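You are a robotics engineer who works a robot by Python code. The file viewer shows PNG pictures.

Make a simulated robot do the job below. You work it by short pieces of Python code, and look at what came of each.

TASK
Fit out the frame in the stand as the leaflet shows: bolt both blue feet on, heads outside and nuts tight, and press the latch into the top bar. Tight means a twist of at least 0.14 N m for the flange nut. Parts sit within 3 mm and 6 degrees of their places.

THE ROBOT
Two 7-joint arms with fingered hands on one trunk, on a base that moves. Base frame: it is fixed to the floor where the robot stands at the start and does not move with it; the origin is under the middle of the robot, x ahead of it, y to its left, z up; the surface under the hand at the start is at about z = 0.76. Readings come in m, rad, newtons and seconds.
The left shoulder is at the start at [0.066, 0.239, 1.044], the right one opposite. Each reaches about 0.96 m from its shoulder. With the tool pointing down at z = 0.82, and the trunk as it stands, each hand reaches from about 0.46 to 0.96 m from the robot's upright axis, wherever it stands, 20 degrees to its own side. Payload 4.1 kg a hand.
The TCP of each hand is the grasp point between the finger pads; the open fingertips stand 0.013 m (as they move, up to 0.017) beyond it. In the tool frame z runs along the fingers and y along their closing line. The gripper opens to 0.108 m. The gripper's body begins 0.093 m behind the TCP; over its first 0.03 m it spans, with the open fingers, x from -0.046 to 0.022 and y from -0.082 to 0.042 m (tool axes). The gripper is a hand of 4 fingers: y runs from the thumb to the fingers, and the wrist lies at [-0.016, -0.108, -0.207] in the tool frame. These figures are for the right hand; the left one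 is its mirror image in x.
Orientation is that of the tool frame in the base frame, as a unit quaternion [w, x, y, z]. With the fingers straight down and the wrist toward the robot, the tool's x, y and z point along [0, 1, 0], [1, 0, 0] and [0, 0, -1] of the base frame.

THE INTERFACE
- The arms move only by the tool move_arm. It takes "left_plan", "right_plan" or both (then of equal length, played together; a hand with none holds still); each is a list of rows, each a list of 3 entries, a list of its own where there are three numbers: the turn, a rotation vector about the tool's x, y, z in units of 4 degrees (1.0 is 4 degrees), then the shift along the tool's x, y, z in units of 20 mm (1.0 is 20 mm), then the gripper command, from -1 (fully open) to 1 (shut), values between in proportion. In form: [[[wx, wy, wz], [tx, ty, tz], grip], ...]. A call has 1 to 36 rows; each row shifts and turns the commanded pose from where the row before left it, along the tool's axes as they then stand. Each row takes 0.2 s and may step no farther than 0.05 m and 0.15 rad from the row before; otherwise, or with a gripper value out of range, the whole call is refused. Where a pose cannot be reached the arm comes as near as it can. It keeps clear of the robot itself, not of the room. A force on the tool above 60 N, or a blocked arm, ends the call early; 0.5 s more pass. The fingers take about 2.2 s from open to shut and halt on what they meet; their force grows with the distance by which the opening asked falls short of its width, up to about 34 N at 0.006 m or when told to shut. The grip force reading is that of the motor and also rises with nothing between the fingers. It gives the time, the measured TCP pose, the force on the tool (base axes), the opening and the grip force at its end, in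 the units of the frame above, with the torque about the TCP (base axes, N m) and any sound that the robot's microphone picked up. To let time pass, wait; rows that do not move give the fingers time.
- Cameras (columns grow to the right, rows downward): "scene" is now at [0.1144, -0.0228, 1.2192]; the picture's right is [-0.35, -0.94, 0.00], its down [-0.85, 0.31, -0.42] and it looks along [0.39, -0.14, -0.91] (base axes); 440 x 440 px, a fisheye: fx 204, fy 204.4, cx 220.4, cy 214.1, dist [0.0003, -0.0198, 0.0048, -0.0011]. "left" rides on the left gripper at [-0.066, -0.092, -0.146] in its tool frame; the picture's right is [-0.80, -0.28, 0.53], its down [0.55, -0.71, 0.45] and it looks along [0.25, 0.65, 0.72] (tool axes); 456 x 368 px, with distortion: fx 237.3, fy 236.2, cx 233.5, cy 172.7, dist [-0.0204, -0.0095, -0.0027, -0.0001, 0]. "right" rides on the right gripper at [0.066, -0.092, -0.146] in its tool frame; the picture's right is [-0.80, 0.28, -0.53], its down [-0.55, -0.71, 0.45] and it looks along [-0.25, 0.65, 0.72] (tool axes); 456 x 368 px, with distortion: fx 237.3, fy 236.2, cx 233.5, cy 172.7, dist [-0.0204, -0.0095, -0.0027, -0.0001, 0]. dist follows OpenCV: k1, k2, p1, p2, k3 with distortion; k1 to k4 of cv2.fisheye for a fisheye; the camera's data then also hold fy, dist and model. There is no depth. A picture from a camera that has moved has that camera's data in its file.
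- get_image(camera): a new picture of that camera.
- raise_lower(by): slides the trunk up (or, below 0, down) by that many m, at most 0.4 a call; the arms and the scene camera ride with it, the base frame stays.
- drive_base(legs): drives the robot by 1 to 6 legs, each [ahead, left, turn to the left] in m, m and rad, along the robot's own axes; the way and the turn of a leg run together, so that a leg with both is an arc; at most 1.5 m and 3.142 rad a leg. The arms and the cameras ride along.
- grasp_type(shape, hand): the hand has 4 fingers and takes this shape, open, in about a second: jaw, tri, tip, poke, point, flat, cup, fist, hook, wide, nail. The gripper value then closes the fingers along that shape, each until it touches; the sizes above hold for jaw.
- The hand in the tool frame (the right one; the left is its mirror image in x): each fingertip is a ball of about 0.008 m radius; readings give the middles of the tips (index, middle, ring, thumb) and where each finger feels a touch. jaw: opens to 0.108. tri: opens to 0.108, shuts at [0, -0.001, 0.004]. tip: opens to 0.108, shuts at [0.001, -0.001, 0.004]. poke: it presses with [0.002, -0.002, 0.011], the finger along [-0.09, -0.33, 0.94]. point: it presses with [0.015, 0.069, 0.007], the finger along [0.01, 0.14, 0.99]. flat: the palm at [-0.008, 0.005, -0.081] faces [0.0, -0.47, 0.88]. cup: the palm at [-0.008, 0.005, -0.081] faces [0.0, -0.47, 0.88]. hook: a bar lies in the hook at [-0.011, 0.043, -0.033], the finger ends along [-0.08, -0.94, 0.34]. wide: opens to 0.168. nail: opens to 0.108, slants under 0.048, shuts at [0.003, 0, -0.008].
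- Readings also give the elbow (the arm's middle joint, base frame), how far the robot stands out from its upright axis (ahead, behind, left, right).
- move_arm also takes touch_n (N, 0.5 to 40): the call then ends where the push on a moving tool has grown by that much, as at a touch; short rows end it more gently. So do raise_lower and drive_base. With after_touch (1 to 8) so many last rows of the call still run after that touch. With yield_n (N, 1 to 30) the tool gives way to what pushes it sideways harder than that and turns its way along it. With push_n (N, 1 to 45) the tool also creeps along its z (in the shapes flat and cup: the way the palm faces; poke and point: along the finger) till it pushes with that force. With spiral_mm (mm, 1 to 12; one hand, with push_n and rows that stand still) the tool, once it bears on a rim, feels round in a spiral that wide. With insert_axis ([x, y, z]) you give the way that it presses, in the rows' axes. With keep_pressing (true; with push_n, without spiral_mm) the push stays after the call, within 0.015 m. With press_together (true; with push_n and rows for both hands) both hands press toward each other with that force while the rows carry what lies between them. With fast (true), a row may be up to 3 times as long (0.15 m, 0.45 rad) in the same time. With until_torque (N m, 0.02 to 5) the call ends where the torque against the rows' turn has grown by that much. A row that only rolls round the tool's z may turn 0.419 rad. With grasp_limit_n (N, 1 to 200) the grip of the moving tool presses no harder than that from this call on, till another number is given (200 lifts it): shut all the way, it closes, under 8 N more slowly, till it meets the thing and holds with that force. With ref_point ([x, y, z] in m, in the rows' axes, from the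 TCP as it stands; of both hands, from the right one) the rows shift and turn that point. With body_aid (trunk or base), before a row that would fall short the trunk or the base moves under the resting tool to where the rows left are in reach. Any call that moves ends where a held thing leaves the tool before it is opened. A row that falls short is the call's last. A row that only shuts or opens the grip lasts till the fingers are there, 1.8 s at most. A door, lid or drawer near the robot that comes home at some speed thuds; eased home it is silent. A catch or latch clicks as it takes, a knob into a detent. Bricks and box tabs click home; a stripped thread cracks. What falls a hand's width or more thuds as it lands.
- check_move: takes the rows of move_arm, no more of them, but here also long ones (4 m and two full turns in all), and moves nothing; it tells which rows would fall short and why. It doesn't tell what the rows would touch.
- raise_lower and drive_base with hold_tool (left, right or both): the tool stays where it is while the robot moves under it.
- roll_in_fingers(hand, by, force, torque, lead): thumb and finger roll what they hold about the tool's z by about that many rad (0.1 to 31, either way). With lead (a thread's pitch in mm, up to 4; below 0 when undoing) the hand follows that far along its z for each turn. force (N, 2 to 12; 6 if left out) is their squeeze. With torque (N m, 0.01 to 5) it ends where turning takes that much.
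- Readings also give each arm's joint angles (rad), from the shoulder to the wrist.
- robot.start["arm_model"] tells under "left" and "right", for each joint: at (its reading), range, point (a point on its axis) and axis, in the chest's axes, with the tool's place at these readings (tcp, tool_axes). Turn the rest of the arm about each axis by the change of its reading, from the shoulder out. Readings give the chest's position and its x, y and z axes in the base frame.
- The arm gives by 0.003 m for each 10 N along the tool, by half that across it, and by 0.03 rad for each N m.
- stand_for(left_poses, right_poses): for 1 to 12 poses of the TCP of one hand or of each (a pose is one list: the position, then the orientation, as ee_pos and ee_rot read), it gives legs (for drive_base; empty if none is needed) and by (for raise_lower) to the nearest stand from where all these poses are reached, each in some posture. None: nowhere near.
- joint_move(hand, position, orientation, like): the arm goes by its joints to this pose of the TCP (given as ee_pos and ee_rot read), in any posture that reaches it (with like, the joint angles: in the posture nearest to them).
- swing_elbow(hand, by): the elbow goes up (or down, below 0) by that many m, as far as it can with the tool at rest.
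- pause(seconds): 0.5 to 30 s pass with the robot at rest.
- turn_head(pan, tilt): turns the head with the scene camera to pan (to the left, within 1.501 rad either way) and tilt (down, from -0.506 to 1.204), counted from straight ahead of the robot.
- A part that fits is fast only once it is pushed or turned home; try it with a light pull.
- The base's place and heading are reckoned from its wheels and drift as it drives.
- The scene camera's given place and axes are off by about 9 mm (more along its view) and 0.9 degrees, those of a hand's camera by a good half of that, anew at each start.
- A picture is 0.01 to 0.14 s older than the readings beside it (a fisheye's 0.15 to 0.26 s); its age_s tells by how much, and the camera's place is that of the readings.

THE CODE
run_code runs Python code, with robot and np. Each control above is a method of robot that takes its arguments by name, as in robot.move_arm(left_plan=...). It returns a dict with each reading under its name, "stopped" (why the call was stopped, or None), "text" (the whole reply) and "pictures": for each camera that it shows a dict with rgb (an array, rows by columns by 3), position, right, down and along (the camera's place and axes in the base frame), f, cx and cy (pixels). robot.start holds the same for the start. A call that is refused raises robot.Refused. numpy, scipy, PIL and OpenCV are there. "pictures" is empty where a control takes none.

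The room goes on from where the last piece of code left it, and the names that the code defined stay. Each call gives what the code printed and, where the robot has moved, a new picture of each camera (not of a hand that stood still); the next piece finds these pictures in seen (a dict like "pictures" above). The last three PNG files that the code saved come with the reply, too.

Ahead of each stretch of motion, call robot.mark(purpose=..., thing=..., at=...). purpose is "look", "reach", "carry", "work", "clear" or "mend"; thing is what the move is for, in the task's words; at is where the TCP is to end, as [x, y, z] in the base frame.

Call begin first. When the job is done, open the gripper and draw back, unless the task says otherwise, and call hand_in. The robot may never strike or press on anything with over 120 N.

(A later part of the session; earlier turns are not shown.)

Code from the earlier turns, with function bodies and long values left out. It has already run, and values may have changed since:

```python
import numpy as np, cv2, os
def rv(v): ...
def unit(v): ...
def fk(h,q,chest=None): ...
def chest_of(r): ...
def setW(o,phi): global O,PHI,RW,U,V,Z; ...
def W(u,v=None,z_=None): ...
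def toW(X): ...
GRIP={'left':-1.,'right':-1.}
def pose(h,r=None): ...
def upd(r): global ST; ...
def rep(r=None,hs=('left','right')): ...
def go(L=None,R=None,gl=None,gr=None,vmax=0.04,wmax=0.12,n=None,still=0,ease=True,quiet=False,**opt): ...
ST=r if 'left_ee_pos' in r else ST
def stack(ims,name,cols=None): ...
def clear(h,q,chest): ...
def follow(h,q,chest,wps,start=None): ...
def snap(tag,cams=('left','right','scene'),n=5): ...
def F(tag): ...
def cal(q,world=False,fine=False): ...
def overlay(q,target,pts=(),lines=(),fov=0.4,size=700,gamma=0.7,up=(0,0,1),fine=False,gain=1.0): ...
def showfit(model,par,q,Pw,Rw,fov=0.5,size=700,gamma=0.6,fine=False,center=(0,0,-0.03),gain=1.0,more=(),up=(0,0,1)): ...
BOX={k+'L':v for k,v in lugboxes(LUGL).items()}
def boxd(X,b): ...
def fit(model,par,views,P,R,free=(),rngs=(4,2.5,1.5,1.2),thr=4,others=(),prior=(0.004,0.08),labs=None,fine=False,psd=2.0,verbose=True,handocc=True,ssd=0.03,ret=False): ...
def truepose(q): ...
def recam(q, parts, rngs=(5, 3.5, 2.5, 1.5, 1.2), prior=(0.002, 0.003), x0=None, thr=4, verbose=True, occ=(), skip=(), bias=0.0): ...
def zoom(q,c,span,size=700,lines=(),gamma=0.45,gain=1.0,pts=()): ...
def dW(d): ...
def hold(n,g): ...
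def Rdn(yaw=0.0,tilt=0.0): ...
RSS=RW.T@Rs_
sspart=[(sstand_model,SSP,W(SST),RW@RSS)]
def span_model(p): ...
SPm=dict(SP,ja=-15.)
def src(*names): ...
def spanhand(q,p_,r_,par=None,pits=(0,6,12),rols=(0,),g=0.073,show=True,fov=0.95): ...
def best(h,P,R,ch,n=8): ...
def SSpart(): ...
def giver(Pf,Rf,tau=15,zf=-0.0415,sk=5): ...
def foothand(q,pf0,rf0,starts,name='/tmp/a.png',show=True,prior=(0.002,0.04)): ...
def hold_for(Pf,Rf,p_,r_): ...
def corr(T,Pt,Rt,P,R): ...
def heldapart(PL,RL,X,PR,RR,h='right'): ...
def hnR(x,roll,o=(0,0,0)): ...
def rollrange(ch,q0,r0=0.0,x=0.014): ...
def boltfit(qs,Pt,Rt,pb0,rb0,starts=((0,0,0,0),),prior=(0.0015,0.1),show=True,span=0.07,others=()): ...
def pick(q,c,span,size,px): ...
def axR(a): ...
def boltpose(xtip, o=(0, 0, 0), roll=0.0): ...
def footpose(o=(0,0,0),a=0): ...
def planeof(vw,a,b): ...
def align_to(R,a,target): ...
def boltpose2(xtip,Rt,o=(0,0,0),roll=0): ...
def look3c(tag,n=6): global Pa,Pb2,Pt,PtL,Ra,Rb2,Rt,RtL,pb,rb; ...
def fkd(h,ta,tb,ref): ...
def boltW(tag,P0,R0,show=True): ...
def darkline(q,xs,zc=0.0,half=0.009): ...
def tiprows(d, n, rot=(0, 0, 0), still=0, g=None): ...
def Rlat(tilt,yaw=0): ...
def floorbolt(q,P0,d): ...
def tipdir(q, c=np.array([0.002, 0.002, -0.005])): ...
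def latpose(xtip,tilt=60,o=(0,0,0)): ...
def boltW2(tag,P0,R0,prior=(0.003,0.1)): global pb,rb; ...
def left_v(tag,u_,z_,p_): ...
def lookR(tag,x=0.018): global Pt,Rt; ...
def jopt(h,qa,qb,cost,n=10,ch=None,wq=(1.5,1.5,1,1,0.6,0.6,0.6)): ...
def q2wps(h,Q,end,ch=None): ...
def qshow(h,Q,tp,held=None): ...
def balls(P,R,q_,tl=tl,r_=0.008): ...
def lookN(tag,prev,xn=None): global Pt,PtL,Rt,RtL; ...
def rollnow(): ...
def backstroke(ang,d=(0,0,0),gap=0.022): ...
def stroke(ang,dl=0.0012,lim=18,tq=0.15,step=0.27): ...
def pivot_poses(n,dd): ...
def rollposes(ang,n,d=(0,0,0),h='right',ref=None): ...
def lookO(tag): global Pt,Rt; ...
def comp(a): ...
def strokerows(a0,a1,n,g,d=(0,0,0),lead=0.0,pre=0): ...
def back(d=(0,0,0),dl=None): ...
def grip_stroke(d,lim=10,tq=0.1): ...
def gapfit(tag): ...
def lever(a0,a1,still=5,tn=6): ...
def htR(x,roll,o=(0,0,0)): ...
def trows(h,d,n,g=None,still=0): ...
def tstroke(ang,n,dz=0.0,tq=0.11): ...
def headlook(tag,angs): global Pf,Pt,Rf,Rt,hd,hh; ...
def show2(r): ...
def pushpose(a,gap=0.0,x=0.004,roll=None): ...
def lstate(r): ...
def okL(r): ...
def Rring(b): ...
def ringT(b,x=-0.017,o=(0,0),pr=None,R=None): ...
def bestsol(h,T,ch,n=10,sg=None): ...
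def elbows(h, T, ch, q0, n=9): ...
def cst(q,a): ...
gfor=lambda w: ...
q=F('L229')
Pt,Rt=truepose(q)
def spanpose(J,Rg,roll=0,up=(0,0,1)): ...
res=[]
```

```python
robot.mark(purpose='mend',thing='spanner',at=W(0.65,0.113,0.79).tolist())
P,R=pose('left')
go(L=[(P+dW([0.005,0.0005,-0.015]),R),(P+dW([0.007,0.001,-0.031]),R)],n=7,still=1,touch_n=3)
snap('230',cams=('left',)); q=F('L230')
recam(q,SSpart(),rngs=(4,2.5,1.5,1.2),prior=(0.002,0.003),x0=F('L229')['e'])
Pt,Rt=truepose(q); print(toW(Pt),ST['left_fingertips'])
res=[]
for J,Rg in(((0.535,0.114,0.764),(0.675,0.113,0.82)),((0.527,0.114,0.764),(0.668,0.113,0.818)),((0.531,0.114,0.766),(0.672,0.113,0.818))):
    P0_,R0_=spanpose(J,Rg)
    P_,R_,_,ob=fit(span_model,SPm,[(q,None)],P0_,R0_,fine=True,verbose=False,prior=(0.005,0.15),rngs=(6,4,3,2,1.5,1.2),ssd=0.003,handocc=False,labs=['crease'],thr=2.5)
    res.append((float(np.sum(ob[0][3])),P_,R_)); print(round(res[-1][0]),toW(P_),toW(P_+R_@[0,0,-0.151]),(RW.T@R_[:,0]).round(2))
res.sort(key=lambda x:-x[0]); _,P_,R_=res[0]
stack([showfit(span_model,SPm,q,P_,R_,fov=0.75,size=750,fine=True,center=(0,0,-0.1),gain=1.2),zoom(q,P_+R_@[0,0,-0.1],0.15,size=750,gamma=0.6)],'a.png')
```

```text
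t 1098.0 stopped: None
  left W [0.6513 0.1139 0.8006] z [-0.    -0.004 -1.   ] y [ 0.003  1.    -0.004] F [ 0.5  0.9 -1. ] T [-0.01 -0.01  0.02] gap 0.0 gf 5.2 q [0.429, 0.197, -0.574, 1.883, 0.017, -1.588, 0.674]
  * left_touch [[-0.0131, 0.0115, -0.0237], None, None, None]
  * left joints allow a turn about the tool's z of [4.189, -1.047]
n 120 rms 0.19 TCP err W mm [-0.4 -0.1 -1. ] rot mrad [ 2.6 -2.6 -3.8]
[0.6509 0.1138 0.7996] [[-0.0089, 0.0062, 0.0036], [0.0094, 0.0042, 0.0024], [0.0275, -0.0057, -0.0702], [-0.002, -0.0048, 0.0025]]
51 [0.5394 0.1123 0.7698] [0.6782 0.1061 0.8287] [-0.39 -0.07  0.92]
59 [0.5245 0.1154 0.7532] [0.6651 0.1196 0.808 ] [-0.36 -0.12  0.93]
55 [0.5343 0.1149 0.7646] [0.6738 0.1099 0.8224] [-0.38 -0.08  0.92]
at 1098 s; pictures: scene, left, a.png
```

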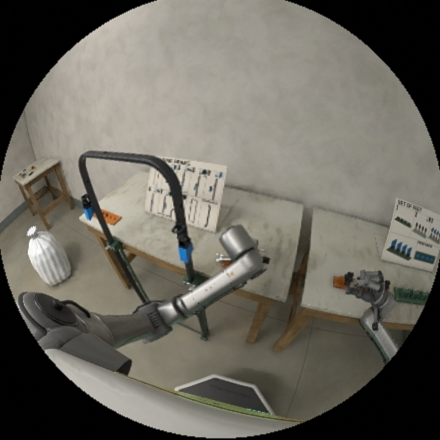

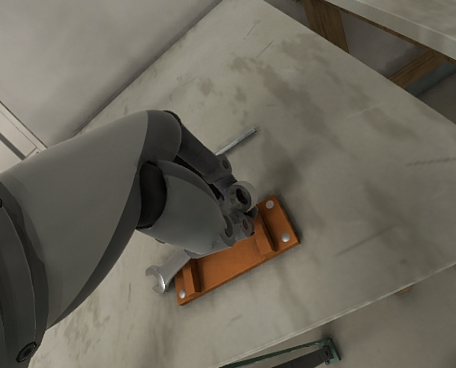

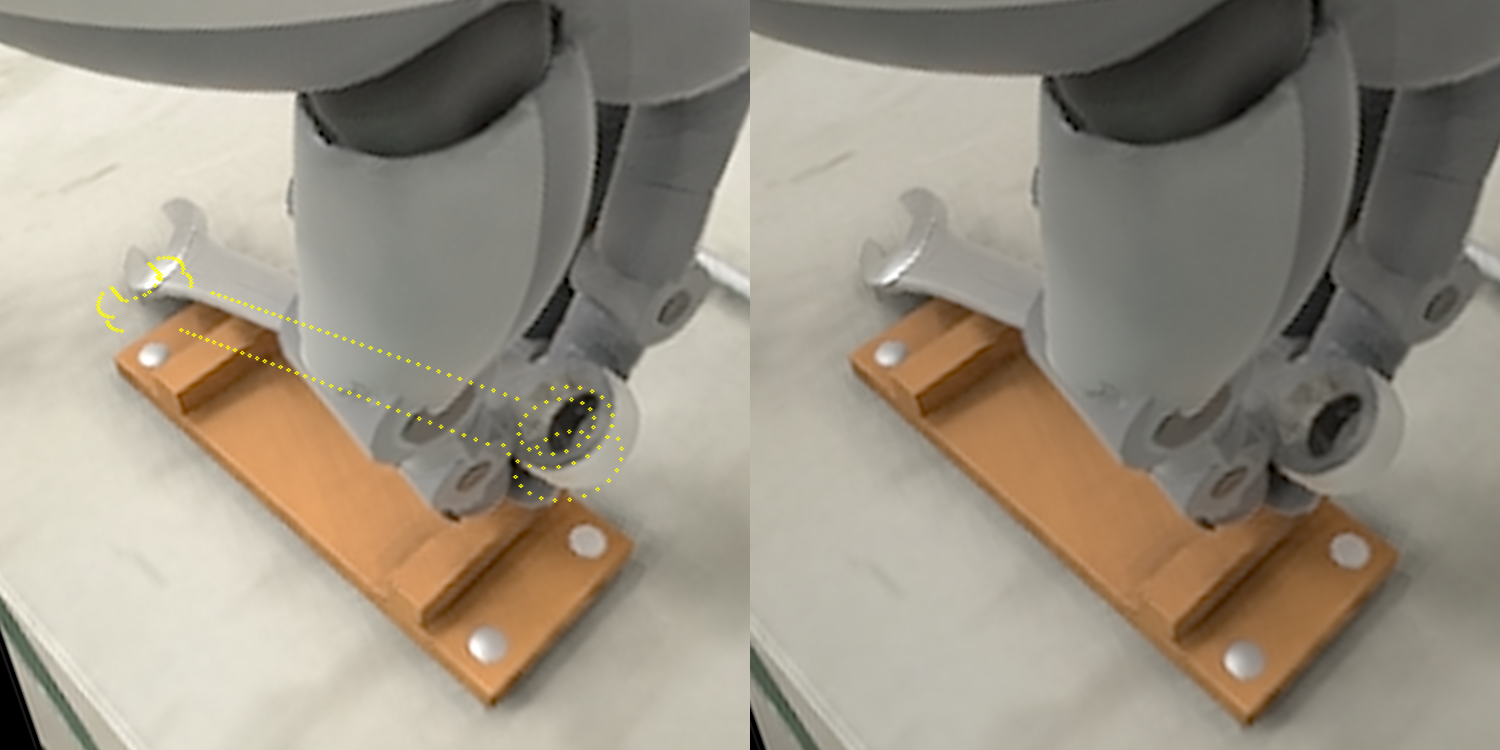

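```python
def spanscan(q,inits,labs=None,hocc=False,fov=0.75,prior=(0.005,0.15),more=()):
    res=[]
    for J,Rg,ro in inits:
        P0_,R0_=spanpose(J,Rg,ro)
        P_,R_,_,ob=fit(span_model,SPm,[(q,None)],P0_,R0_,fine=True,verbose=False,prior=prior,rngs=(6,4,3,2,1.5,1.2),ssd=0.003,handocc=hocc,labs=labs,thr=2.5)
        res.append((float(np.sum(ob[0][3])),P_,R_)); print(round(res[-1][0]),toW(P_),toW(P_+R_@[0,0,-0.151]),(RW.T@R_[:,0]).round(2))
    res.sort(key=lambda x:-x[0]); _,P_,R_=res[0]
    stack([showfit(span_model,SPm,q,P_,R_,fov=fov,size=750,fine=True,center=(0,0,-0.1),gain=1.2,more=more),zoom(q,P_+R_@[0,0,-0.1],fov*np.linalg.norm(P_+R_@[0,0,-0.1]-q['position']),size=750,gamma=0.6,gain=1.2)],'a.png'); return P_,R_
P_,R_=spanscan(q,[((0.529,0.12,0.772),(0.671,0.113,0.821),ro) for ro in(-0.4,-0.2,0,0.2,0.4)]+[((0.533,0.118,0.777),(0.676,0.108,0.826),ro) for ro in(-0.3,0,0.3)],labs=['crease'])
```

```text
85 [0.5292 0.1228 0.7701] [0.6723 0.1173 0.8179] [-0.29 -0.52  0.8 ]
84 [0.5286 0.1231 0.7698] [0.672  0.1179 0.817 ] [-0.28 -0.52  0.81]
81 [0.5249 0.125  0.7672] [0.6695 0.1226 0.8105] [-0.26 -0.47  0.84]
70 [0.5166 0.1309 0.7526] [0.6625 0.1342 0.7916] [-0.26  0.03  0.97]
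53 [0.5248 0.1241 0.7649] [0.6682 0.1208 0.812 ] [-0.3   0.16  0.94]
86 [0.5294 0.1226 0.7703] [0.6725 0.117  0.8183] [-0.29 -0.52  0.8 ]
84 [0.5287 0.123  0.7703] [0.6721 0.1178 0.8171] [-0.28 -0.51  0.81]
50 [0.5366 0.1188 0.7741] [0.6768 0.1078 0.829 ] [-0.36  0.09  0.93]
at 1098 s; pictures: a.png
```

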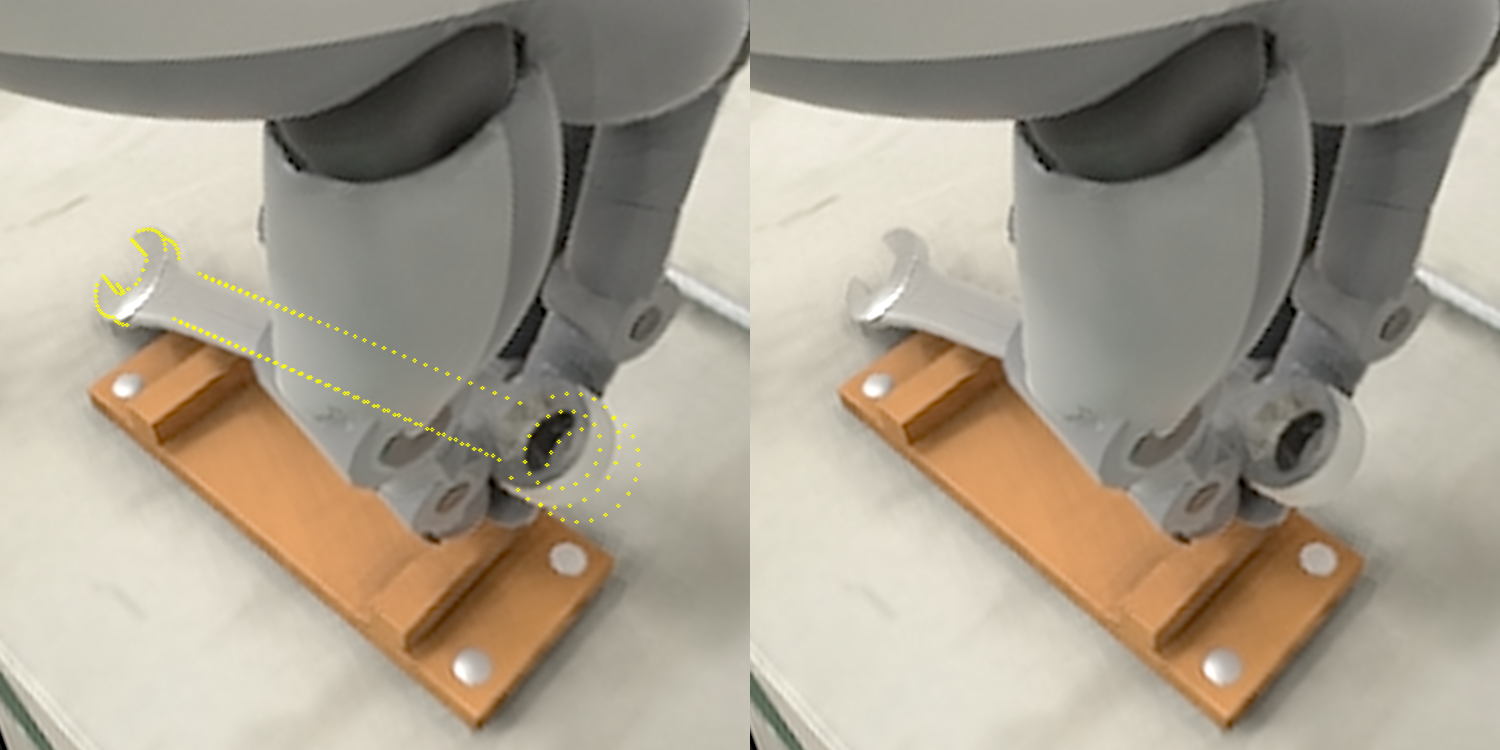

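```python
P,R=pose('left'); e_=toW(Pt)-toW(P); print(e_)
wp=[(W(np.array(x)-e_),R) for x in((0.668,0.1125,0.797),(0.681,0.1115,0.793),(0.6815,0.1115,0.782))]
go(L=wp,n=9,still=1,touch_n=2.5,vmax=0.02)
snap('231',cams=('left',)); q=F('L231')
recam(q,SSpart(),rngs=(4,2.5,1.5,1.2),prior=(0.002,0.003),x0=F('L230')['e'])
Pt,Rt=truepose(q); print(toW(Pt),ST['left_fingertips'])
P_,R_=spanscan(q,[((0.55,0.118,0.776),(0.699,0.114,0.797),ro) for ro in(-0.5,-0.25,0,0.25)],labs=['crease'])
```

```text
[-0.0004 -0.0001 -0.001 ]
t 1102.7 stopped: None
  left W [0.6817 0.1112 0.7852] z [-0.    -0.004 -1.   ] y [ 0.003  1.    -0.004] F [-0.1  0.5 -0.1] T [-0.01 -0.02  0.02] gap 0.0 gf 4.8 q [0.449, 0.199, -0.668, 1.838, 0.002, -1.557, 0.768]
  * left_touch [[-0.0144, 0.011, -0.0183], None, None, None]
  * left joints allow a turn about the tool's z of [4.189, -1.047]
n 103 rms 0.21 TCP err W mm [-1.   0.2 -1.6] rot mrad [ 3.6 -0.7 -2.3]
[0.6807 0.1115 0.7836] [[-0.0089, 0.0062, 0.0036], [0.0085, 0.0041, 0.0041], [0.0275, -0.0057, -0.0702], [-0.0018, -0.0045, 0.0037]]
70 [0.5535 0.1159 0.7713] [0.7009 0.1099 0.8039] [-0.22 -0.33  0.92]
76 [0.553  0.1204 0.7748] [0.7009 0.1099 0.8038] [-0.2  -0.32  0.92]
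76 [0.553  0.1205 0.7748] [0.7008 0.1099 0.8038] [-0.2  -0.32  0.93]
66 [0.5553 0.1173 0.7737] [0.7021 0.1079 0.8075] [-0.22  0.01  0.97]
at 1103 s; pictures: scene, left, a.png
```

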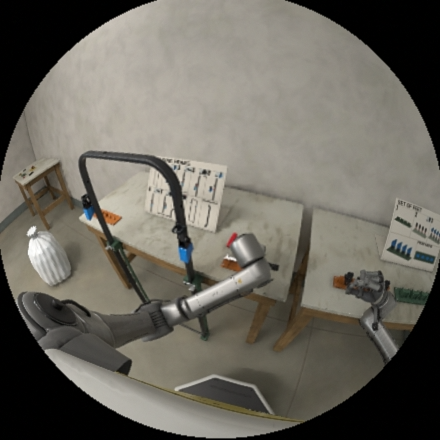

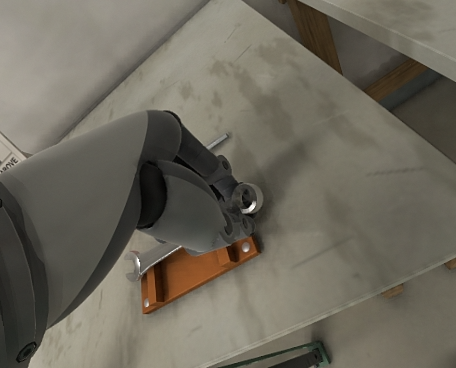

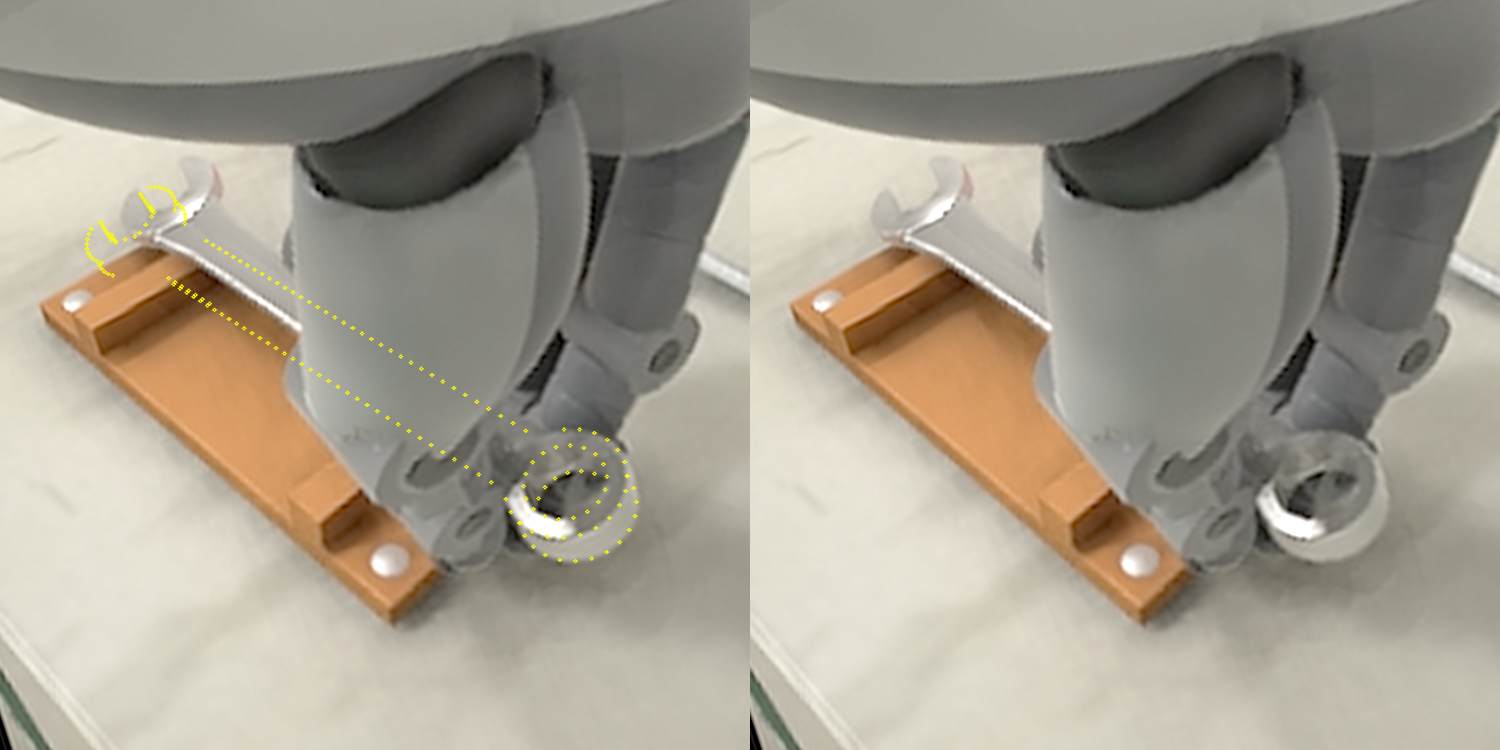

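```python
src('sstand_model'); print(sspart[0][1],RSS.round(3))
P_,R_=spanscan(q,[((0.552,v_,0.779),(0.701,0.11,0.803),ro) for ro in(-0.4,-0.1) for v_ in(0.128,0.133)],more=SSpart())
```

```text
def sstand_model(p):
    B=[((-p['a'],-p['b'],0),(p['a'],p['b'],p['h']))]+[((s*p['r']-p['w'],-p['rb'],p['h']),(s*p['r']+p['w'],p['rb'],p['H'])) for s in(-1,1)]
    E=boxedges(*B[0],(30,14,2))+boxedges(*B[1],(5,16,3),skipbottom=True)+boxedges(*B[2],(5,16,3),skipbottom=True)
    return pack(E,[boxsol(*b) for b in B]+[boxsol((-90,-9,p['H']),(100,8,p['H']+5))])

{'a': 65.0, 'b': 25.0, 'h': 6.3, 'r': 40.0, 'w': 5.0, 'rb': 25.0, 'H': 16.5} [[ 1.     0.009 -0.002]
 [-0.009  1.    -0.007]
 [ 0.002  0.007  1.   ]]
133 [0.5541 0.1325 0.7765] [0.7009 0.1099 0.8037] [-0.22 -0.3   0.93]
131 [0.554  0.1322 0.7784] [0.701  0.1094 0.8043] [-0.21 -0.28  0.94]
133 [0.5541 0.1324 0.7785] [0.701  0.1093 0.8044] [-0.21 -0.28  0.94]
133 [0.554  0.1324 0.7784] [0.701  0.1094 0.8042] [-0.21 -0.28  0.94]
at 1103 s; pictures: a.png
```

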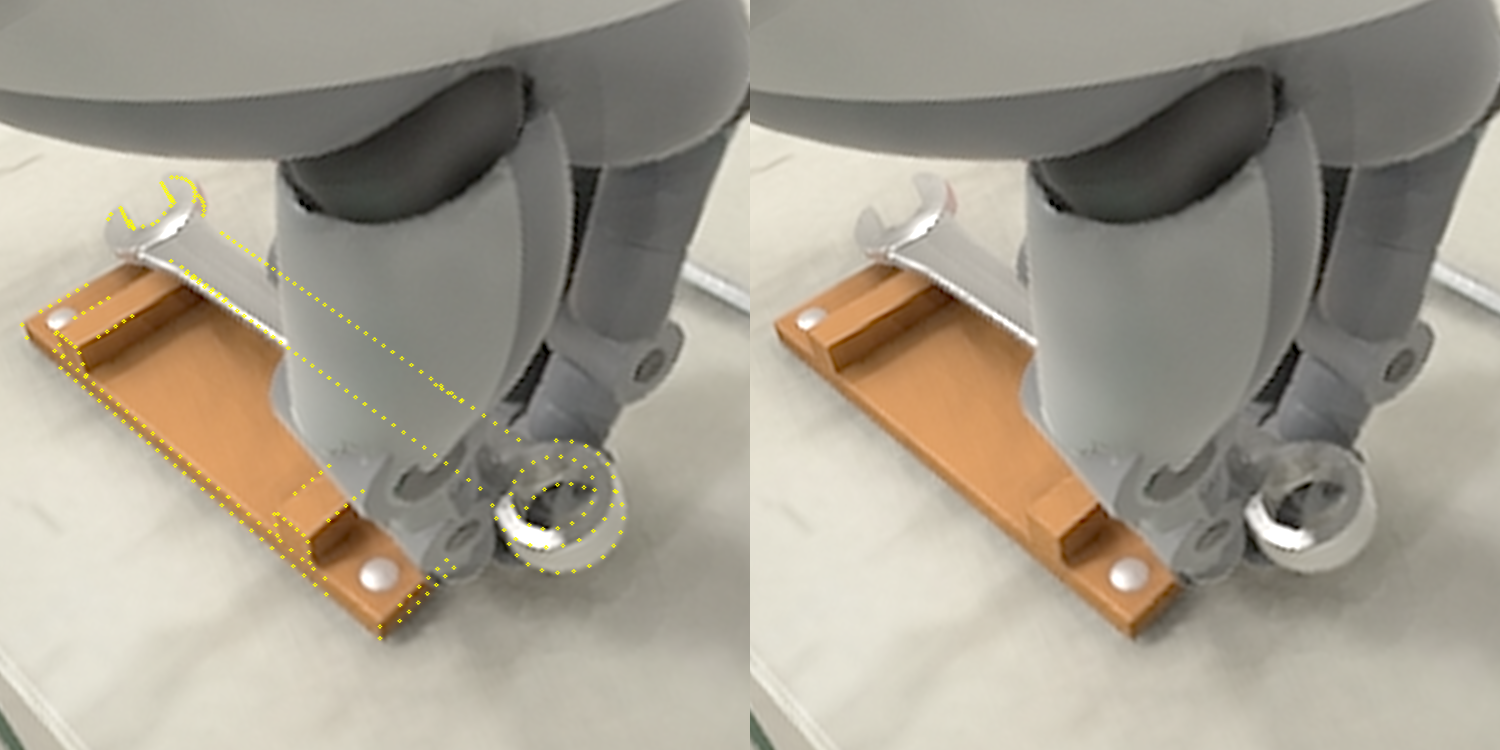

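```python
gs=np.linspace(0.004,0.032,12)
rows=[[[0,0,0],[0,0,0.003/0.02/3 if k<3 else 0],gfor(w)] for k,w in enumerate(gs)]+hold(1,gfor(0.032))
r=upd(robot.move_arm(left_plan=rows)); GRIP['left']=gfor(0.032); rep(r,['left'])
snap('232',cams=('left',)); q=F('L232')
recam(q,SSpart(),rngs=(4,2.5,1.5,1.2),prior=(0.002,0.003),x0=F('L231')['e'])
Pt,Rt=truepose(q); print(toW(Pt),ST['left_fingertips'])
P_,R_=spanscan(q,[((0.552,v_,0.779),(0.702,v2,0.779),0) for v2 in(0.106,0.112) for v_ in(0.126,0.132)],more=SSpart())
```

```text
t 1108.9 stopped: None
  left W [0.6813 0.1121 0.7847] z [-0.    -0.004 -1.   ] y [ 0.003  1.    -0.004] F [-0.5  0.6  0.2] T [-0.    0.03  0.02] gap 0.0308 gf 0.1 q [0.445, 0.197, -0.67, 1.834, 0.0, -1.55, 0.768]
  * left_mean force [-0.13, 0.1, -0.08]
  * right_mean force [-0.15, -0.06, 0.03]
  * left joints allow a turn about the tool's z of [4.189, -1.047]
n 61 rms 0.18 TCP err W mm [-0.6 -0.3 -3.6] rot mrad [ 2.7 -0.1  0.7]
[0.6806 0.1118 0.7811] [[-0.0088, 0.0231, 0.0045], [0.0097, 0.024, 0.005], [0.027, -0.0066, -0.0605], [0.0017, -0.0243, 0.0034]]
91 [0.5529 0.1274 0.7805] [0.7023 0.1055 0.7796] [ 0.   -0.04  1.  ]
121 [0.554  0.1339 0.7796] [0.7023 0.1057 0.7795] [-0.01 -0.06  1.  ]
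90 [0.5458 0.1304 0.775 ] [0.6956 0.1227 0.7574] [ 0.1  -0.29  0.95]
113 [0.5501 0.1364 0.7781] [0.6989 0.1108 0.7766] [-0.04 -0.28  0.96]
at 1109 s; pictures: scene, left, a.png
```

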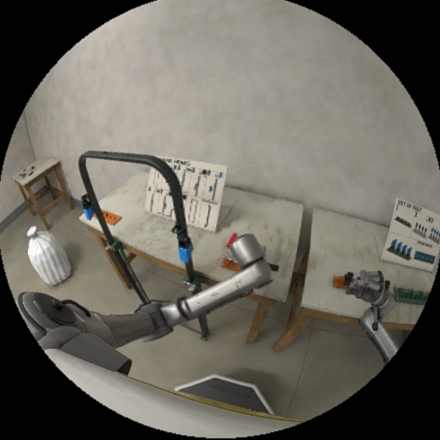

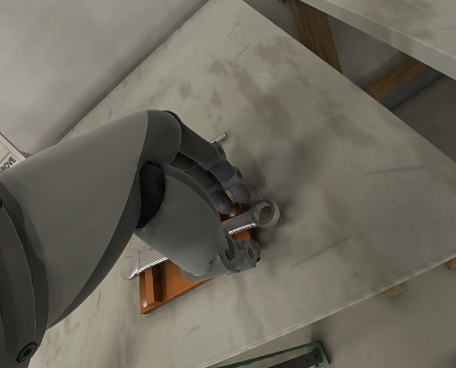

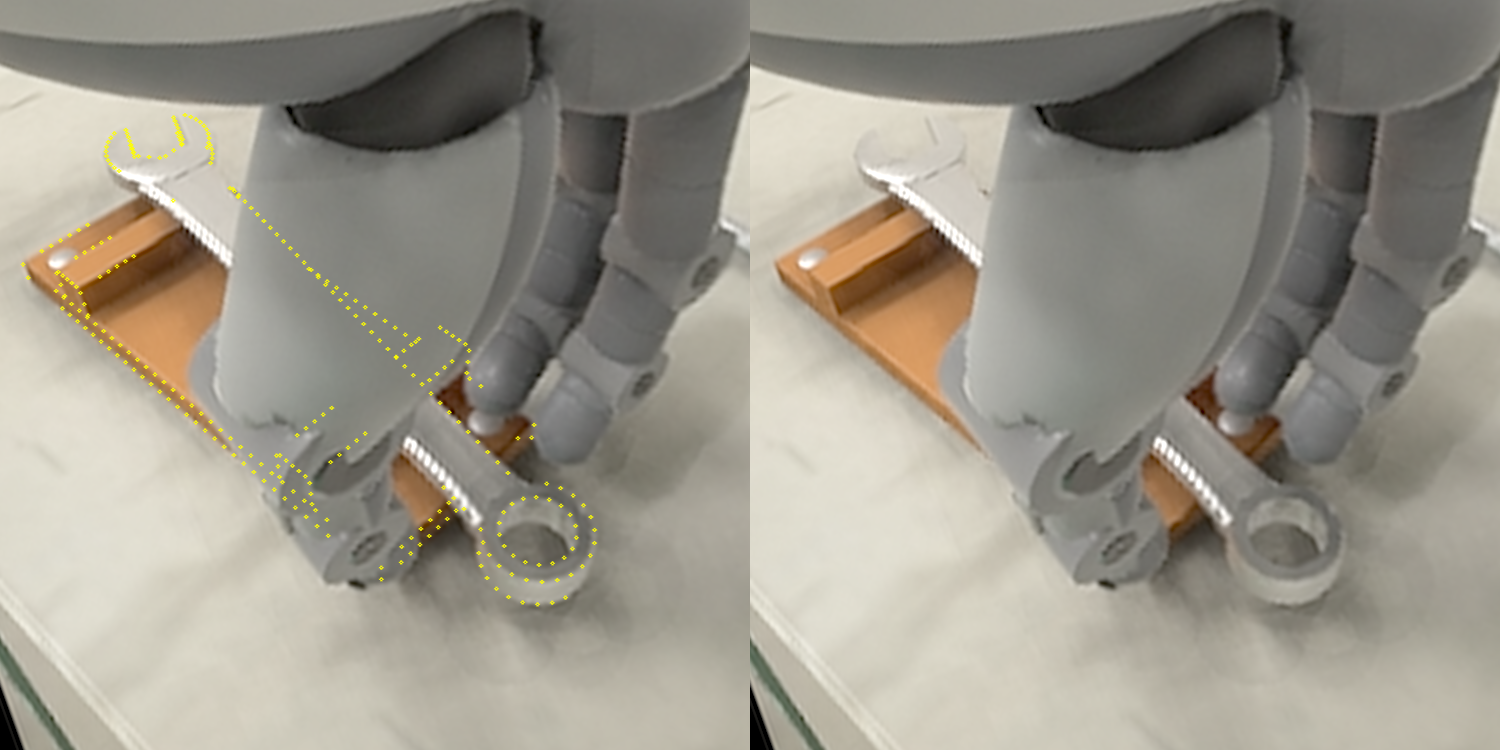

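```python
print(SPm)
Ps,Rs=P_,R_; Jw,Rgw=toW(Ps),toW(Ps+Rs@[0,0,-0.151]); dsp=unit(Jw-Rgw); Gp=Rgw+0.0755*dsp; print(Gp)
P,R=pose('left')
Tg=corr((W(Gp[0],Gp[1]+0.0005,0.7836),Rdn(-4.5,0)),Pt,Rt,P,R)
up1=(P+dW([0,0,0.016]),R); up2=(Tg[0]+[0,0,0.0135],Tg[1])
ch=chest_of(ST); fl=follow('left',np.array(ST['left_joint angles']),ch,[up1,up2,Tg]); print([(f[0].tolist(),f[2]) for f in fl])
if min(f[2][0] for f in fl)>0.014:
    robot.mark(purpose='mend',thing='spanner',at=Tg[0].tolist())
    go(L=[up1,(up1[0]+dW([-0.01,0.002,0.003]),R),(up2[0]+dW([0.004,0,0.004]),Tg[1]),up2],gl=gfor(0.028),n=9,still=0,touch_n=4)
    if not ST['stopped']: go(L=Tg,n=3,still=1,touch_n=3)
    ch=chest_of(ST); print(clear('left',np.array(ST['left_joint angles']),ch))
    snap('233',cams=('left',)); q=F('L233')
    recam(q,SSpart(),rngs=(4,2.5,1.5,1.2),prior=(0.002,0.003),x0=F('L226')['e'],occ=[(span_model(SPm)[3],Ps,Rs)])
    Pt,Rt=truepose(q); print('true TCP',toW(Pt),(RW.T@Rt).round(3),ST['left_fingertips'])
    Ps2,Rs2,_,_=fit(span_model,SPm,[(F('L232'),None),(q,None)],Ps,Rs,fine=True,ssd=0.003,prior=(0.002,0.03),rngs=(3,2,1.5,1.2))
    print(toW(Ps2),toW(Ps2+Rs2@[0,0,-0.151])); print('in hand: ring',(Rt.T@(Ps2+Rs2@[0,0,-0.151]-Pt)).round(4),'grip',(Rt.T@(Ps2+Rs2@[0,0,-0.0755]-Pt)).round(4))
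    stack([showfit(span_model,SPm,q,Ps2,Rs2,fov=0.9,size=900,fine=True,center=(0,0,-0.1),more=SSpart(),gain=1.2)],'a.png')
```

```text
{'L': 151.0, 'w0': 5.480894613033785, 'w1': 6.843549862421436, 't': 1.2, 'ro': 10.37350501297882, 'ri': 7.06217822821324, 'tr': 4.5, 'rh': 13.8, 'th': 2.6, 'ja': -15.0, 'g': 6.7, 'hc': -1.0, 'tip': 10.5}
[0.6281 0.1198 0.7796]
[([0.47, 0.19, -0.66, 1.85, 0.02, -1.59, 0.76], (np.float64(0.059), 'fore-lugR')), ([0.45, 0.3, -0.58, 1.89, 0.14, -1.53, 0.65], (np.float64(0.014), 'fore-lugR')), ([0.43, 0.3, -0.59, 1.87, 0.13, -1.49, 0.65], (np.float64(0.014), 'fore-lugR'))]
at 1109 s; pictures: none, as the robot has not moved
```

```python
qs=F('S225'); st=qs['st']; p,T,pts,_=fk('left',np.array(st['left_joint angles']),chest_of(st)); E_,Wr_=pts[3],pts[5]
n_=unit(np.cross(Wr_-E_,(E_+Wr_)/2-qs['position']))
ln=[np.array([E_+n_*r_,Wr_+n_*r_]) for r_ in(-0.05,-0.03,0,0.03,0.05)]
stack([zoom(qs,(E_+Wr_)/2,0.5,size=900,lines=ln,gamma=0.7)],'a.png')
p,T,pts,_=fk('left',fl[-1][0],ch); A,B=toW(pts[3]),toW(pts[5]); X=A+np.linspace(0,1,41)[:,None]*(B-A); d=boxd(X,BOX['footR']); print(A,B,d.min(),d.argmin()/40)
```

```text
[ 0.4407 -0.2506  0.8585] [0.6031 0.0141 0.994 ] 0.05525698172840046 0.65
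at 1109 s; pictures: a.png
```

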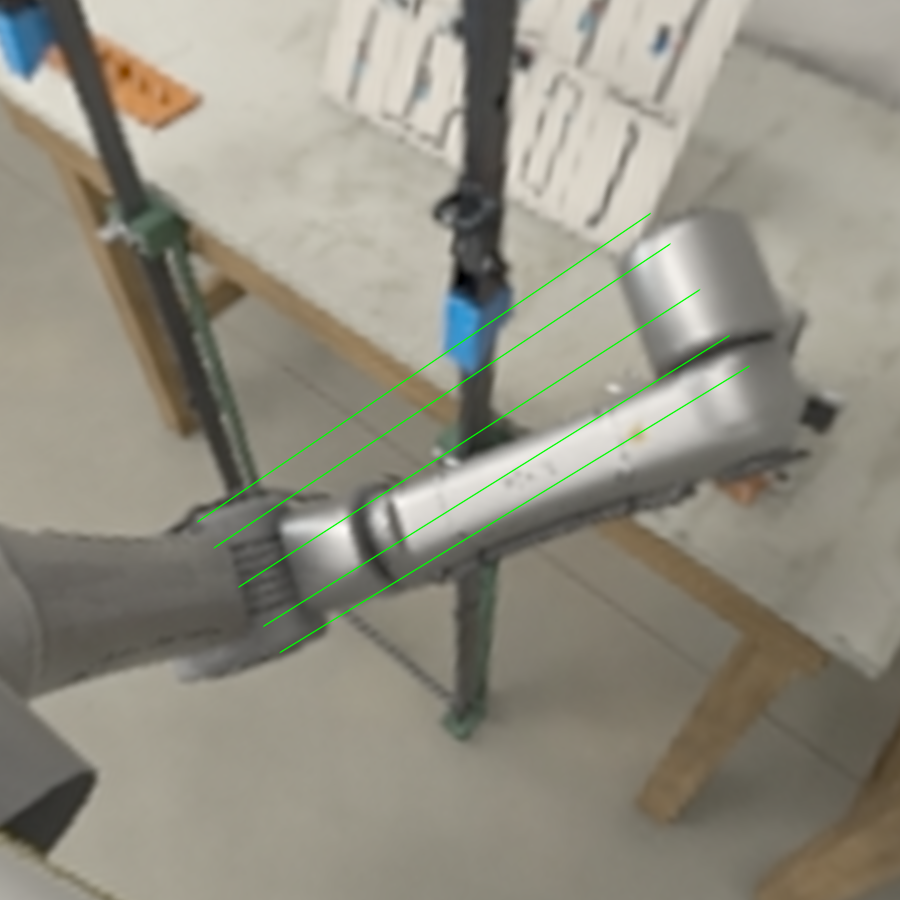

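```python
p,T,pts,axs=fk('left',np.array(st['left_joint angles']),chest_of(st)); print('j6 axis W',RW.T@axs[5],'n',RW.T@n_)
robot.mark(purpose='mend',thing='spanner',at=Tg[0].tolist())
go(L=[up1,(up1[0]+dW([-0.01,0.002,0.003]),R),(up2[0]+dW([0.004,0,0.004]),Tg[1]),up2],gl=gfor(0.028),n=9,still=0,touch_n=4)
if not ST['stopped']: go(L=Tg,n=3,still=1,touch_n=3)
ch=chest_of(ST); print(clear('left',np.array(ST['left_joint angles']),ch))
snap('233',cams=('left',)); q=F('L233')
recam(q,SSpart(),rngs=(4,2.5,1.5,1.2),prior=(0.002,0.003),x0=F('L226')['e'],occ=[(span_model(SPm)[3],Ps,Rs)])
Pt,Rt=truepose(q); print('true TCP',toW(Pt),(RW.T@Rt).round(3),ST['left_fingertips'])
Ps2,Rs2,_,_=fit(span_model,SPm,[(F('L232'),None),(q,None)],Ps,Rs,fine=True,ssd=0.003,prior=(0.002,0.03),rngs=(3,2,1.5,1.2))
print(toW(Ps2),toW(Ps2+Rs2@[0,0,-0.151])); print('in hand: ring',(Rt.T@(Ps2+Rs2@[0,0,-0.151]-Pt)).round(4),'grip',(Rt.T@(Ps2+Rs2@[0,0,-0.0755]-Pt)).round(4))
stack([showfit(span_model,SPm,q,Ps2,Rs2,fov=0.9,size=900,fine=True,center=(0,0,-0.1),more=SSpart(),gain=1.2)],'a.png')
```

```text
j6 axis W [ 0.7956 -0.4766 -0.374 ] n [-0.8659  0.1905  0.4625]
t 1112.3 stopped: None
  left W [0.6285 0.1204 0.7979] z [-0.001 -0.004 -1.   ] y [ 0.083  0.997 -0.004] F [ 0.9 -0.1 -0.6] T [-0.04  0.01 -0.01] gap 0.0262 gf 0.0 q [0.445, 0.311, -0.592, 1.899, 0.147, -1.524, 0.653]
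  * left joints allow a turn about the tool's z of [4.014, -1.222]
t 1113.6 stopped: None
  left W [0.6284 0.1215 0.7862] z [-0.001 -0.004 -1.   ] y [ 0.083  0.997 -0.004] F [ 0.8 -0.2  0.1] T [ 0.03 -0.01  0.  ] gap 0.0262 gf 0.2 q [0.433, 0.309, -0.597, 1.88, 0.136, -1.496, 0.653]
  * left joints allow a turn about the tool's z of [4.014, -1.396]
(np.float64(0.013), 'fore-lugR', array([ 0.44, -0.25,  0.86]), array([0.6 , 0.01, 1.  ]))
n 142 rms 0.19 TCP err W mm [-0.6 -0.9  0. ] rot mrad [ 4.2  0.3 -2.6]
true TCP [0.6278 0.1206 0.7862] [[-0.996  0.086 -0.001]
 [ 0.086  0.996  0.   ]
 [ 0.001  0.    -1.   ]] [[-0.0088, 0.0211, 0.0039], [0.0091, 0.0204, 0.0044], [0.0273, -0.0085, -0.0598], [0.0012, -0.0224, 0.0043]]
n [82, 88] rms px 0.27 moved mm [-0.3 -0.3 -0.6] deg [ 0.2 -0.   0.6] sd [0.09 0.13 0.24] [0.09 0.18 0.39] scale [ 0.    -0.001] {}
[0.5537 0.1336 0.779 ] [0.7021 0.1058 0.7791]
in hand: ring [-0.0753 -0.0083  0.0071] grip [-0.0002 -0.0009  0.0072]
at 1114 s; pictures: scene, left, a.png
```

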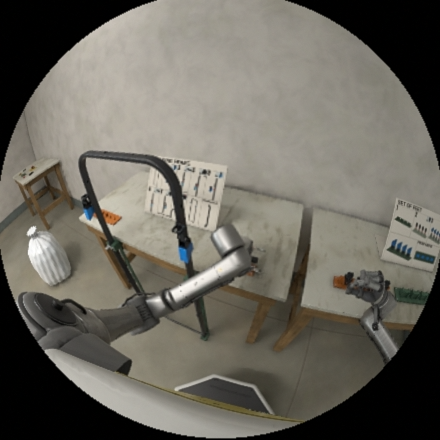

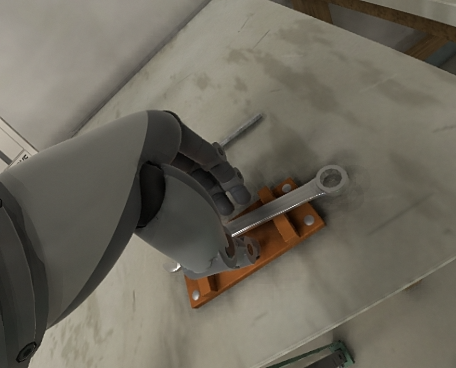

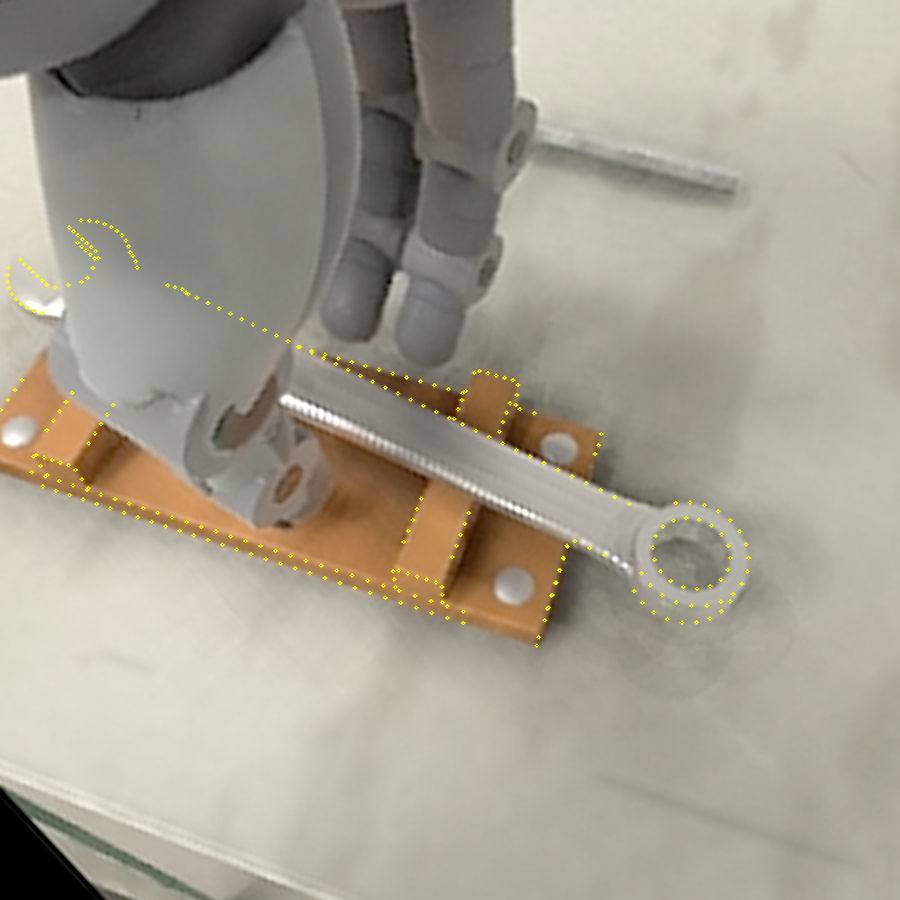

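```python
r=upd(robot.move_arm(left_plan=trows('left',[0,-0.0003,0.003],2,still=1)))
def chk(tag,prev,views):
    global q,Pt,Rt,Ps2,Rs2
    snap(tag,cams=('left',),n=8); q=F('L'+tag)
    recam(q,SSpart(),rngs=(3,2,1.5,1.2),prior=(0.002,0.003),x0=F(prev)['e'],occ=[(span_model(SPm)[3],Ps,Rs)])
    Pt,Rt=truepose(q); print('true TCP',toW(Pt),'fkd',fkd('left',prev,'L'+tag,np.zeros(3)),ST['left_fingertips'])
    Ps2,Rs2,_,_=fit(span_model,SPm,[(F(v_),None) for v_ in views]+[(q,None)],Ps2,Rs2,fine=True,ssd=0.003,prior=(0.002,0.03),rngs=(3,2,1.5,1.2))
    print(toW(Ps2),toW(Ps2+Rs2@[0,0,-0.151])); print('in hand: ring',(Rt.T@(Ps2+Rs2@[0,0,-0.151]-Pt)).round(4),'grip',(Rt.T@(Ps2+Rs2@[0,0,-0.0755]-Pt)).round(4))
chk('234','L233',['L232','L233'])
print(fkd('left','L226','L234',np.zeros(3)),fkd('left','L227','L234',np.zeros(3)))
```

```text
n 112 rms 0.23 TCP err W mm [-0.2  1.9 -2.9] rot mrad [ 3.4 -0.6 -5.7]
true TCP [0.6277 0.1233 0.7831] fkd (array([-0.19,  0.33, -2.77]), array([-0.51, -0.01, -0.2 ])) [[-0.0088, 0.0211, 0.0039], [0.0091, 0.0204, 0.0044], [0.0273, -0.0085, -0.0598], [0.0012, -0.0224, 0.0043]]
n [80, 90, 58] rms px 0.3 moved mm [0.1 0.9 0.6] deg [-0.3  0.2  0.2] sd [0.07 0.14 0.25] [0.09 0.18 0.39] scale [ 0.001 -0.001 -0.001] {}
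[0.5538 0.1344 0.7796] [0.7021 0.1059 0.779 ]
in hand: ring [-0.0756 -0.011   0.004 ] grip [-0.0005 -0.0031  0.0039]
(array([-1.08,  2.77,  1.34]), array([-1.53,  4.54,  2.6 ])) (array([-0.84,  2.17,  1.34]), array([-0.69,  4.69,  4.9 ]))
at 1117 s; pictures: scene
```

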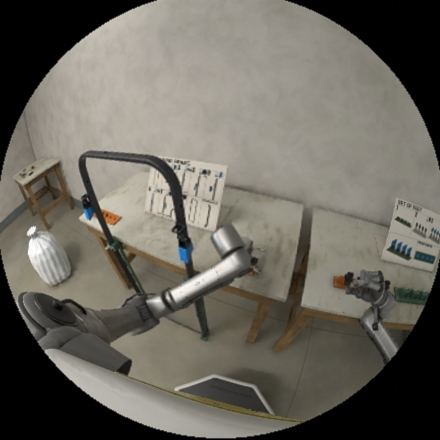

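```python
r=upd(robot.move_arm(left_plan=hold(1,gfor(0.018))+hold(4,1.0),grasp_limit_n=7)); GRIP['left']=1.0; rep(r,['left']); print(r['left_fingertips'])
def tch(h,r=None):
    r=r or ST; t=r.get(h+'_touch'); 
    print(h,'gap',r[h+'_finger_gap'],'gf',r[h+'_grip_force'],'touch-tip mm',[None if x is None else ((np.array(x)-y)*1000).round(1).tolist() for x,y in zip(t,r[h+'_fingertips'])] if t else None,'tips z',[x[2] for x in r[h+'_fingertips']])
tch('left')
snap('235',cams=('left',),n=6); q=F('L235')
recam(q,SSpart(),occ=[(span_model(SPm)[3],Ps,Rs)],rngs=(4,2.5,1.5,1.2),prior=(0.002,0.003),x0=F('L233')['e']+0)
Pt,Rt=truepose(q); print(toW(Pt)); pL,rL=Rt.T@(Ps2-Pt),Rt.T@Rs2
pL,rL=spanhand(q,pL,rL,pits=(0,),rols=(0,10,-10),g=0.0755)
```

```text
t 1121.3 stopped: None
  left W [0.6278 0.1215 0.7858] z [-0.001 -0.004 -1.   ] y [ 0.083  0.997 -0.004] F [0.1 0.1 0.2] T [-0.01 -0.02 -0.02] gap 0.0104 gf 6.7 q [0.431, 0.309, -0.599, 1.874, 0.134, -1.489, 0.653]
  * left_mean force [-0.13, 0.04, 0.03]
  * left_touch [[-0.009, 0.0057, 0.0039], [0.0101, 0.007, 0.0033], None, [-0.0007, -0.007, 0.0029]]
  * right_mean force [0.18, 0.05, -0.06]
  * left joints allow a turn about the tool's z of [4.014, -1.396]
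[[-0.0093, 0.0114, 0.0044], [0.01, 0.0133, 0.0039], [0.0265, -0.006, -0.0689], [0.0002, -0.0133, 0.0027]]
left gap 0.0104 gf 6.7 touch-tip mm [[0.3, -5.7, -0.5], [0.1, -6.3, -0.6], None, [-0.9, 6.3, 0.2]] tips z [0.0044, 0.0039, -0.0689, 0.0027]
n 118 rms 0.23 TCP err W mm [-0.1  1.9 -3. ] rot mrad [ 4.1  1.5 -1.1]
[0.6277 0.1234 0.7828]
score 100.0 jaw [ 0.0739  0.0036 -0.0023] grip pt [-0.0012  0.0009  0.0056] axis [ 0.994  0.035 -0.105] normal [-0.072 -0.513 -0.855] W jaw [0.5544 0.1332 0.7853] ring [0.7035 0.1153 0.7691]
at 1121 s; pictures: scene, left, a.png
```

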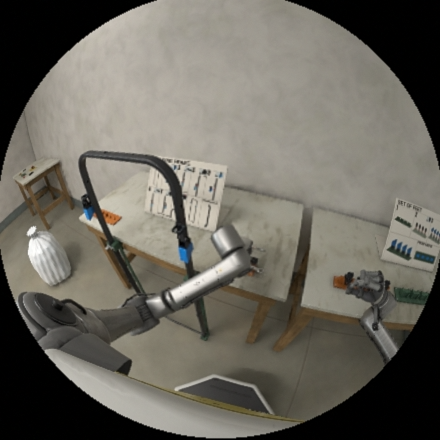

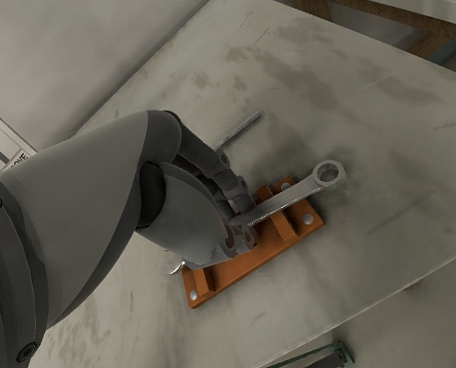

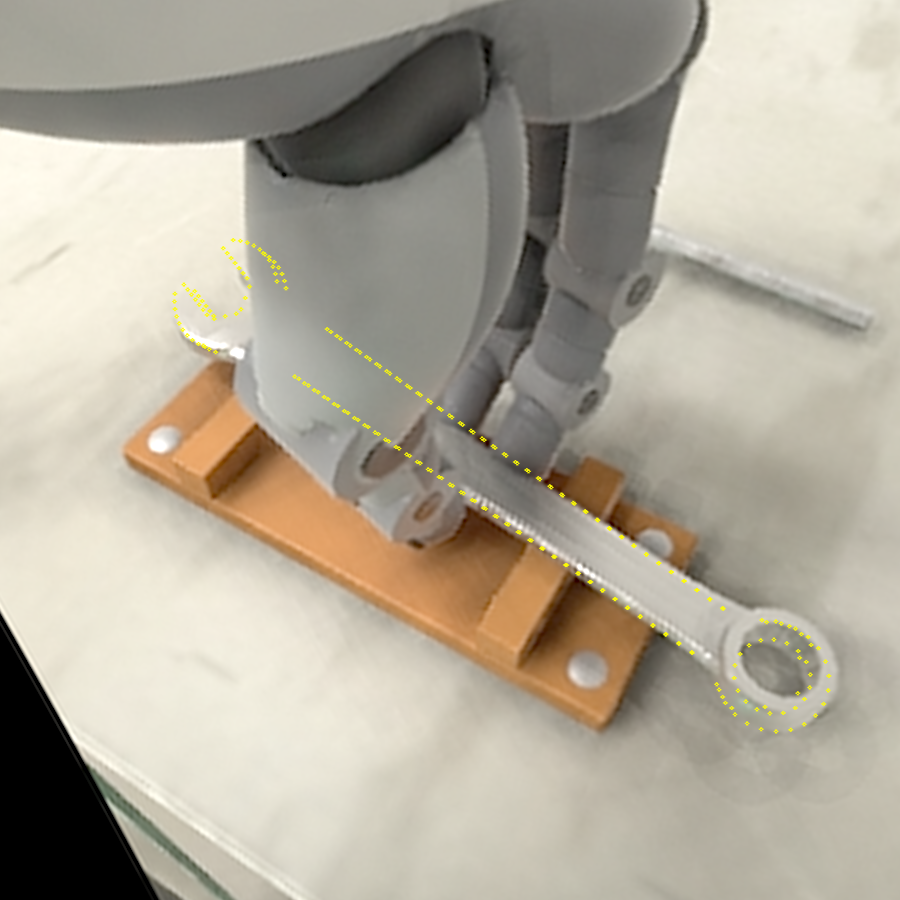

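```python
r=upd(robot.move_arm(left_plan=hold(2,1.0)+trows('left',[0,0,-0.005],2)+hold(3,1.0),grasp_limit_n=9)); rep(r,['left']); tch('left')
snap('236',cams=('left',),n=6); q=F('L236')
def ringcmp(a,b,c,span=0.11):
    # same hand camera, same place in the tool frame, two frames
    ims=[]
    for q_ in(F(a),F(b)):
        q2=dict(q_,e=np.zeros(6)); P,R=pose(q2['cam'],q2['st']); ims.append(overlay(q2,P+R@np.array(c),pts=[],fov=span/0.18,size=700,gamma=0.6,fine=True,gain=1.1,up=-R[:,2]))
    stack(ims,'a.png')
ringcmp('L235','L236',[-0.035,-0.003,0.004],0.13)
```

```text
t 1125.3 stopped: None
  left W [0.63   0.1207 0.7882] z [-0.001 -0.004 -1.   ] y [ 0.083  0.997 -0.004] F [ 0.   0.7 -1.1] T [ 0.02 -0.01  0.  ] gap 0.0103 gf 9.1 q [0.435, 0.305, -0.599, 1.881, 0.134, -1.499, 0.653]
  * left_mean force [0.11, -0.16, -0.65]
  * left_touch [[-0.0086, 0.0063, 0.005], [0.0096, 0.0069, 0.0042], None, [-0.0011, -0.0072, 0.0028]]
  * right_mean force [0.07, -0.39, -0.02]
  * left joints allow a turn about the tool's z of [4.014, -1.396]
left gap 0.0103 gf 9.1 touch-tip mm [[1.3, -5.9, 0.5], [0.1, -6.3, 0.1], None, [-1.3, 6.1, 0.1]] tips z [0.0045, 0.0041, -0.0713, 0.0027]
at 1125 s; pictures: scene, left, a.png
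```

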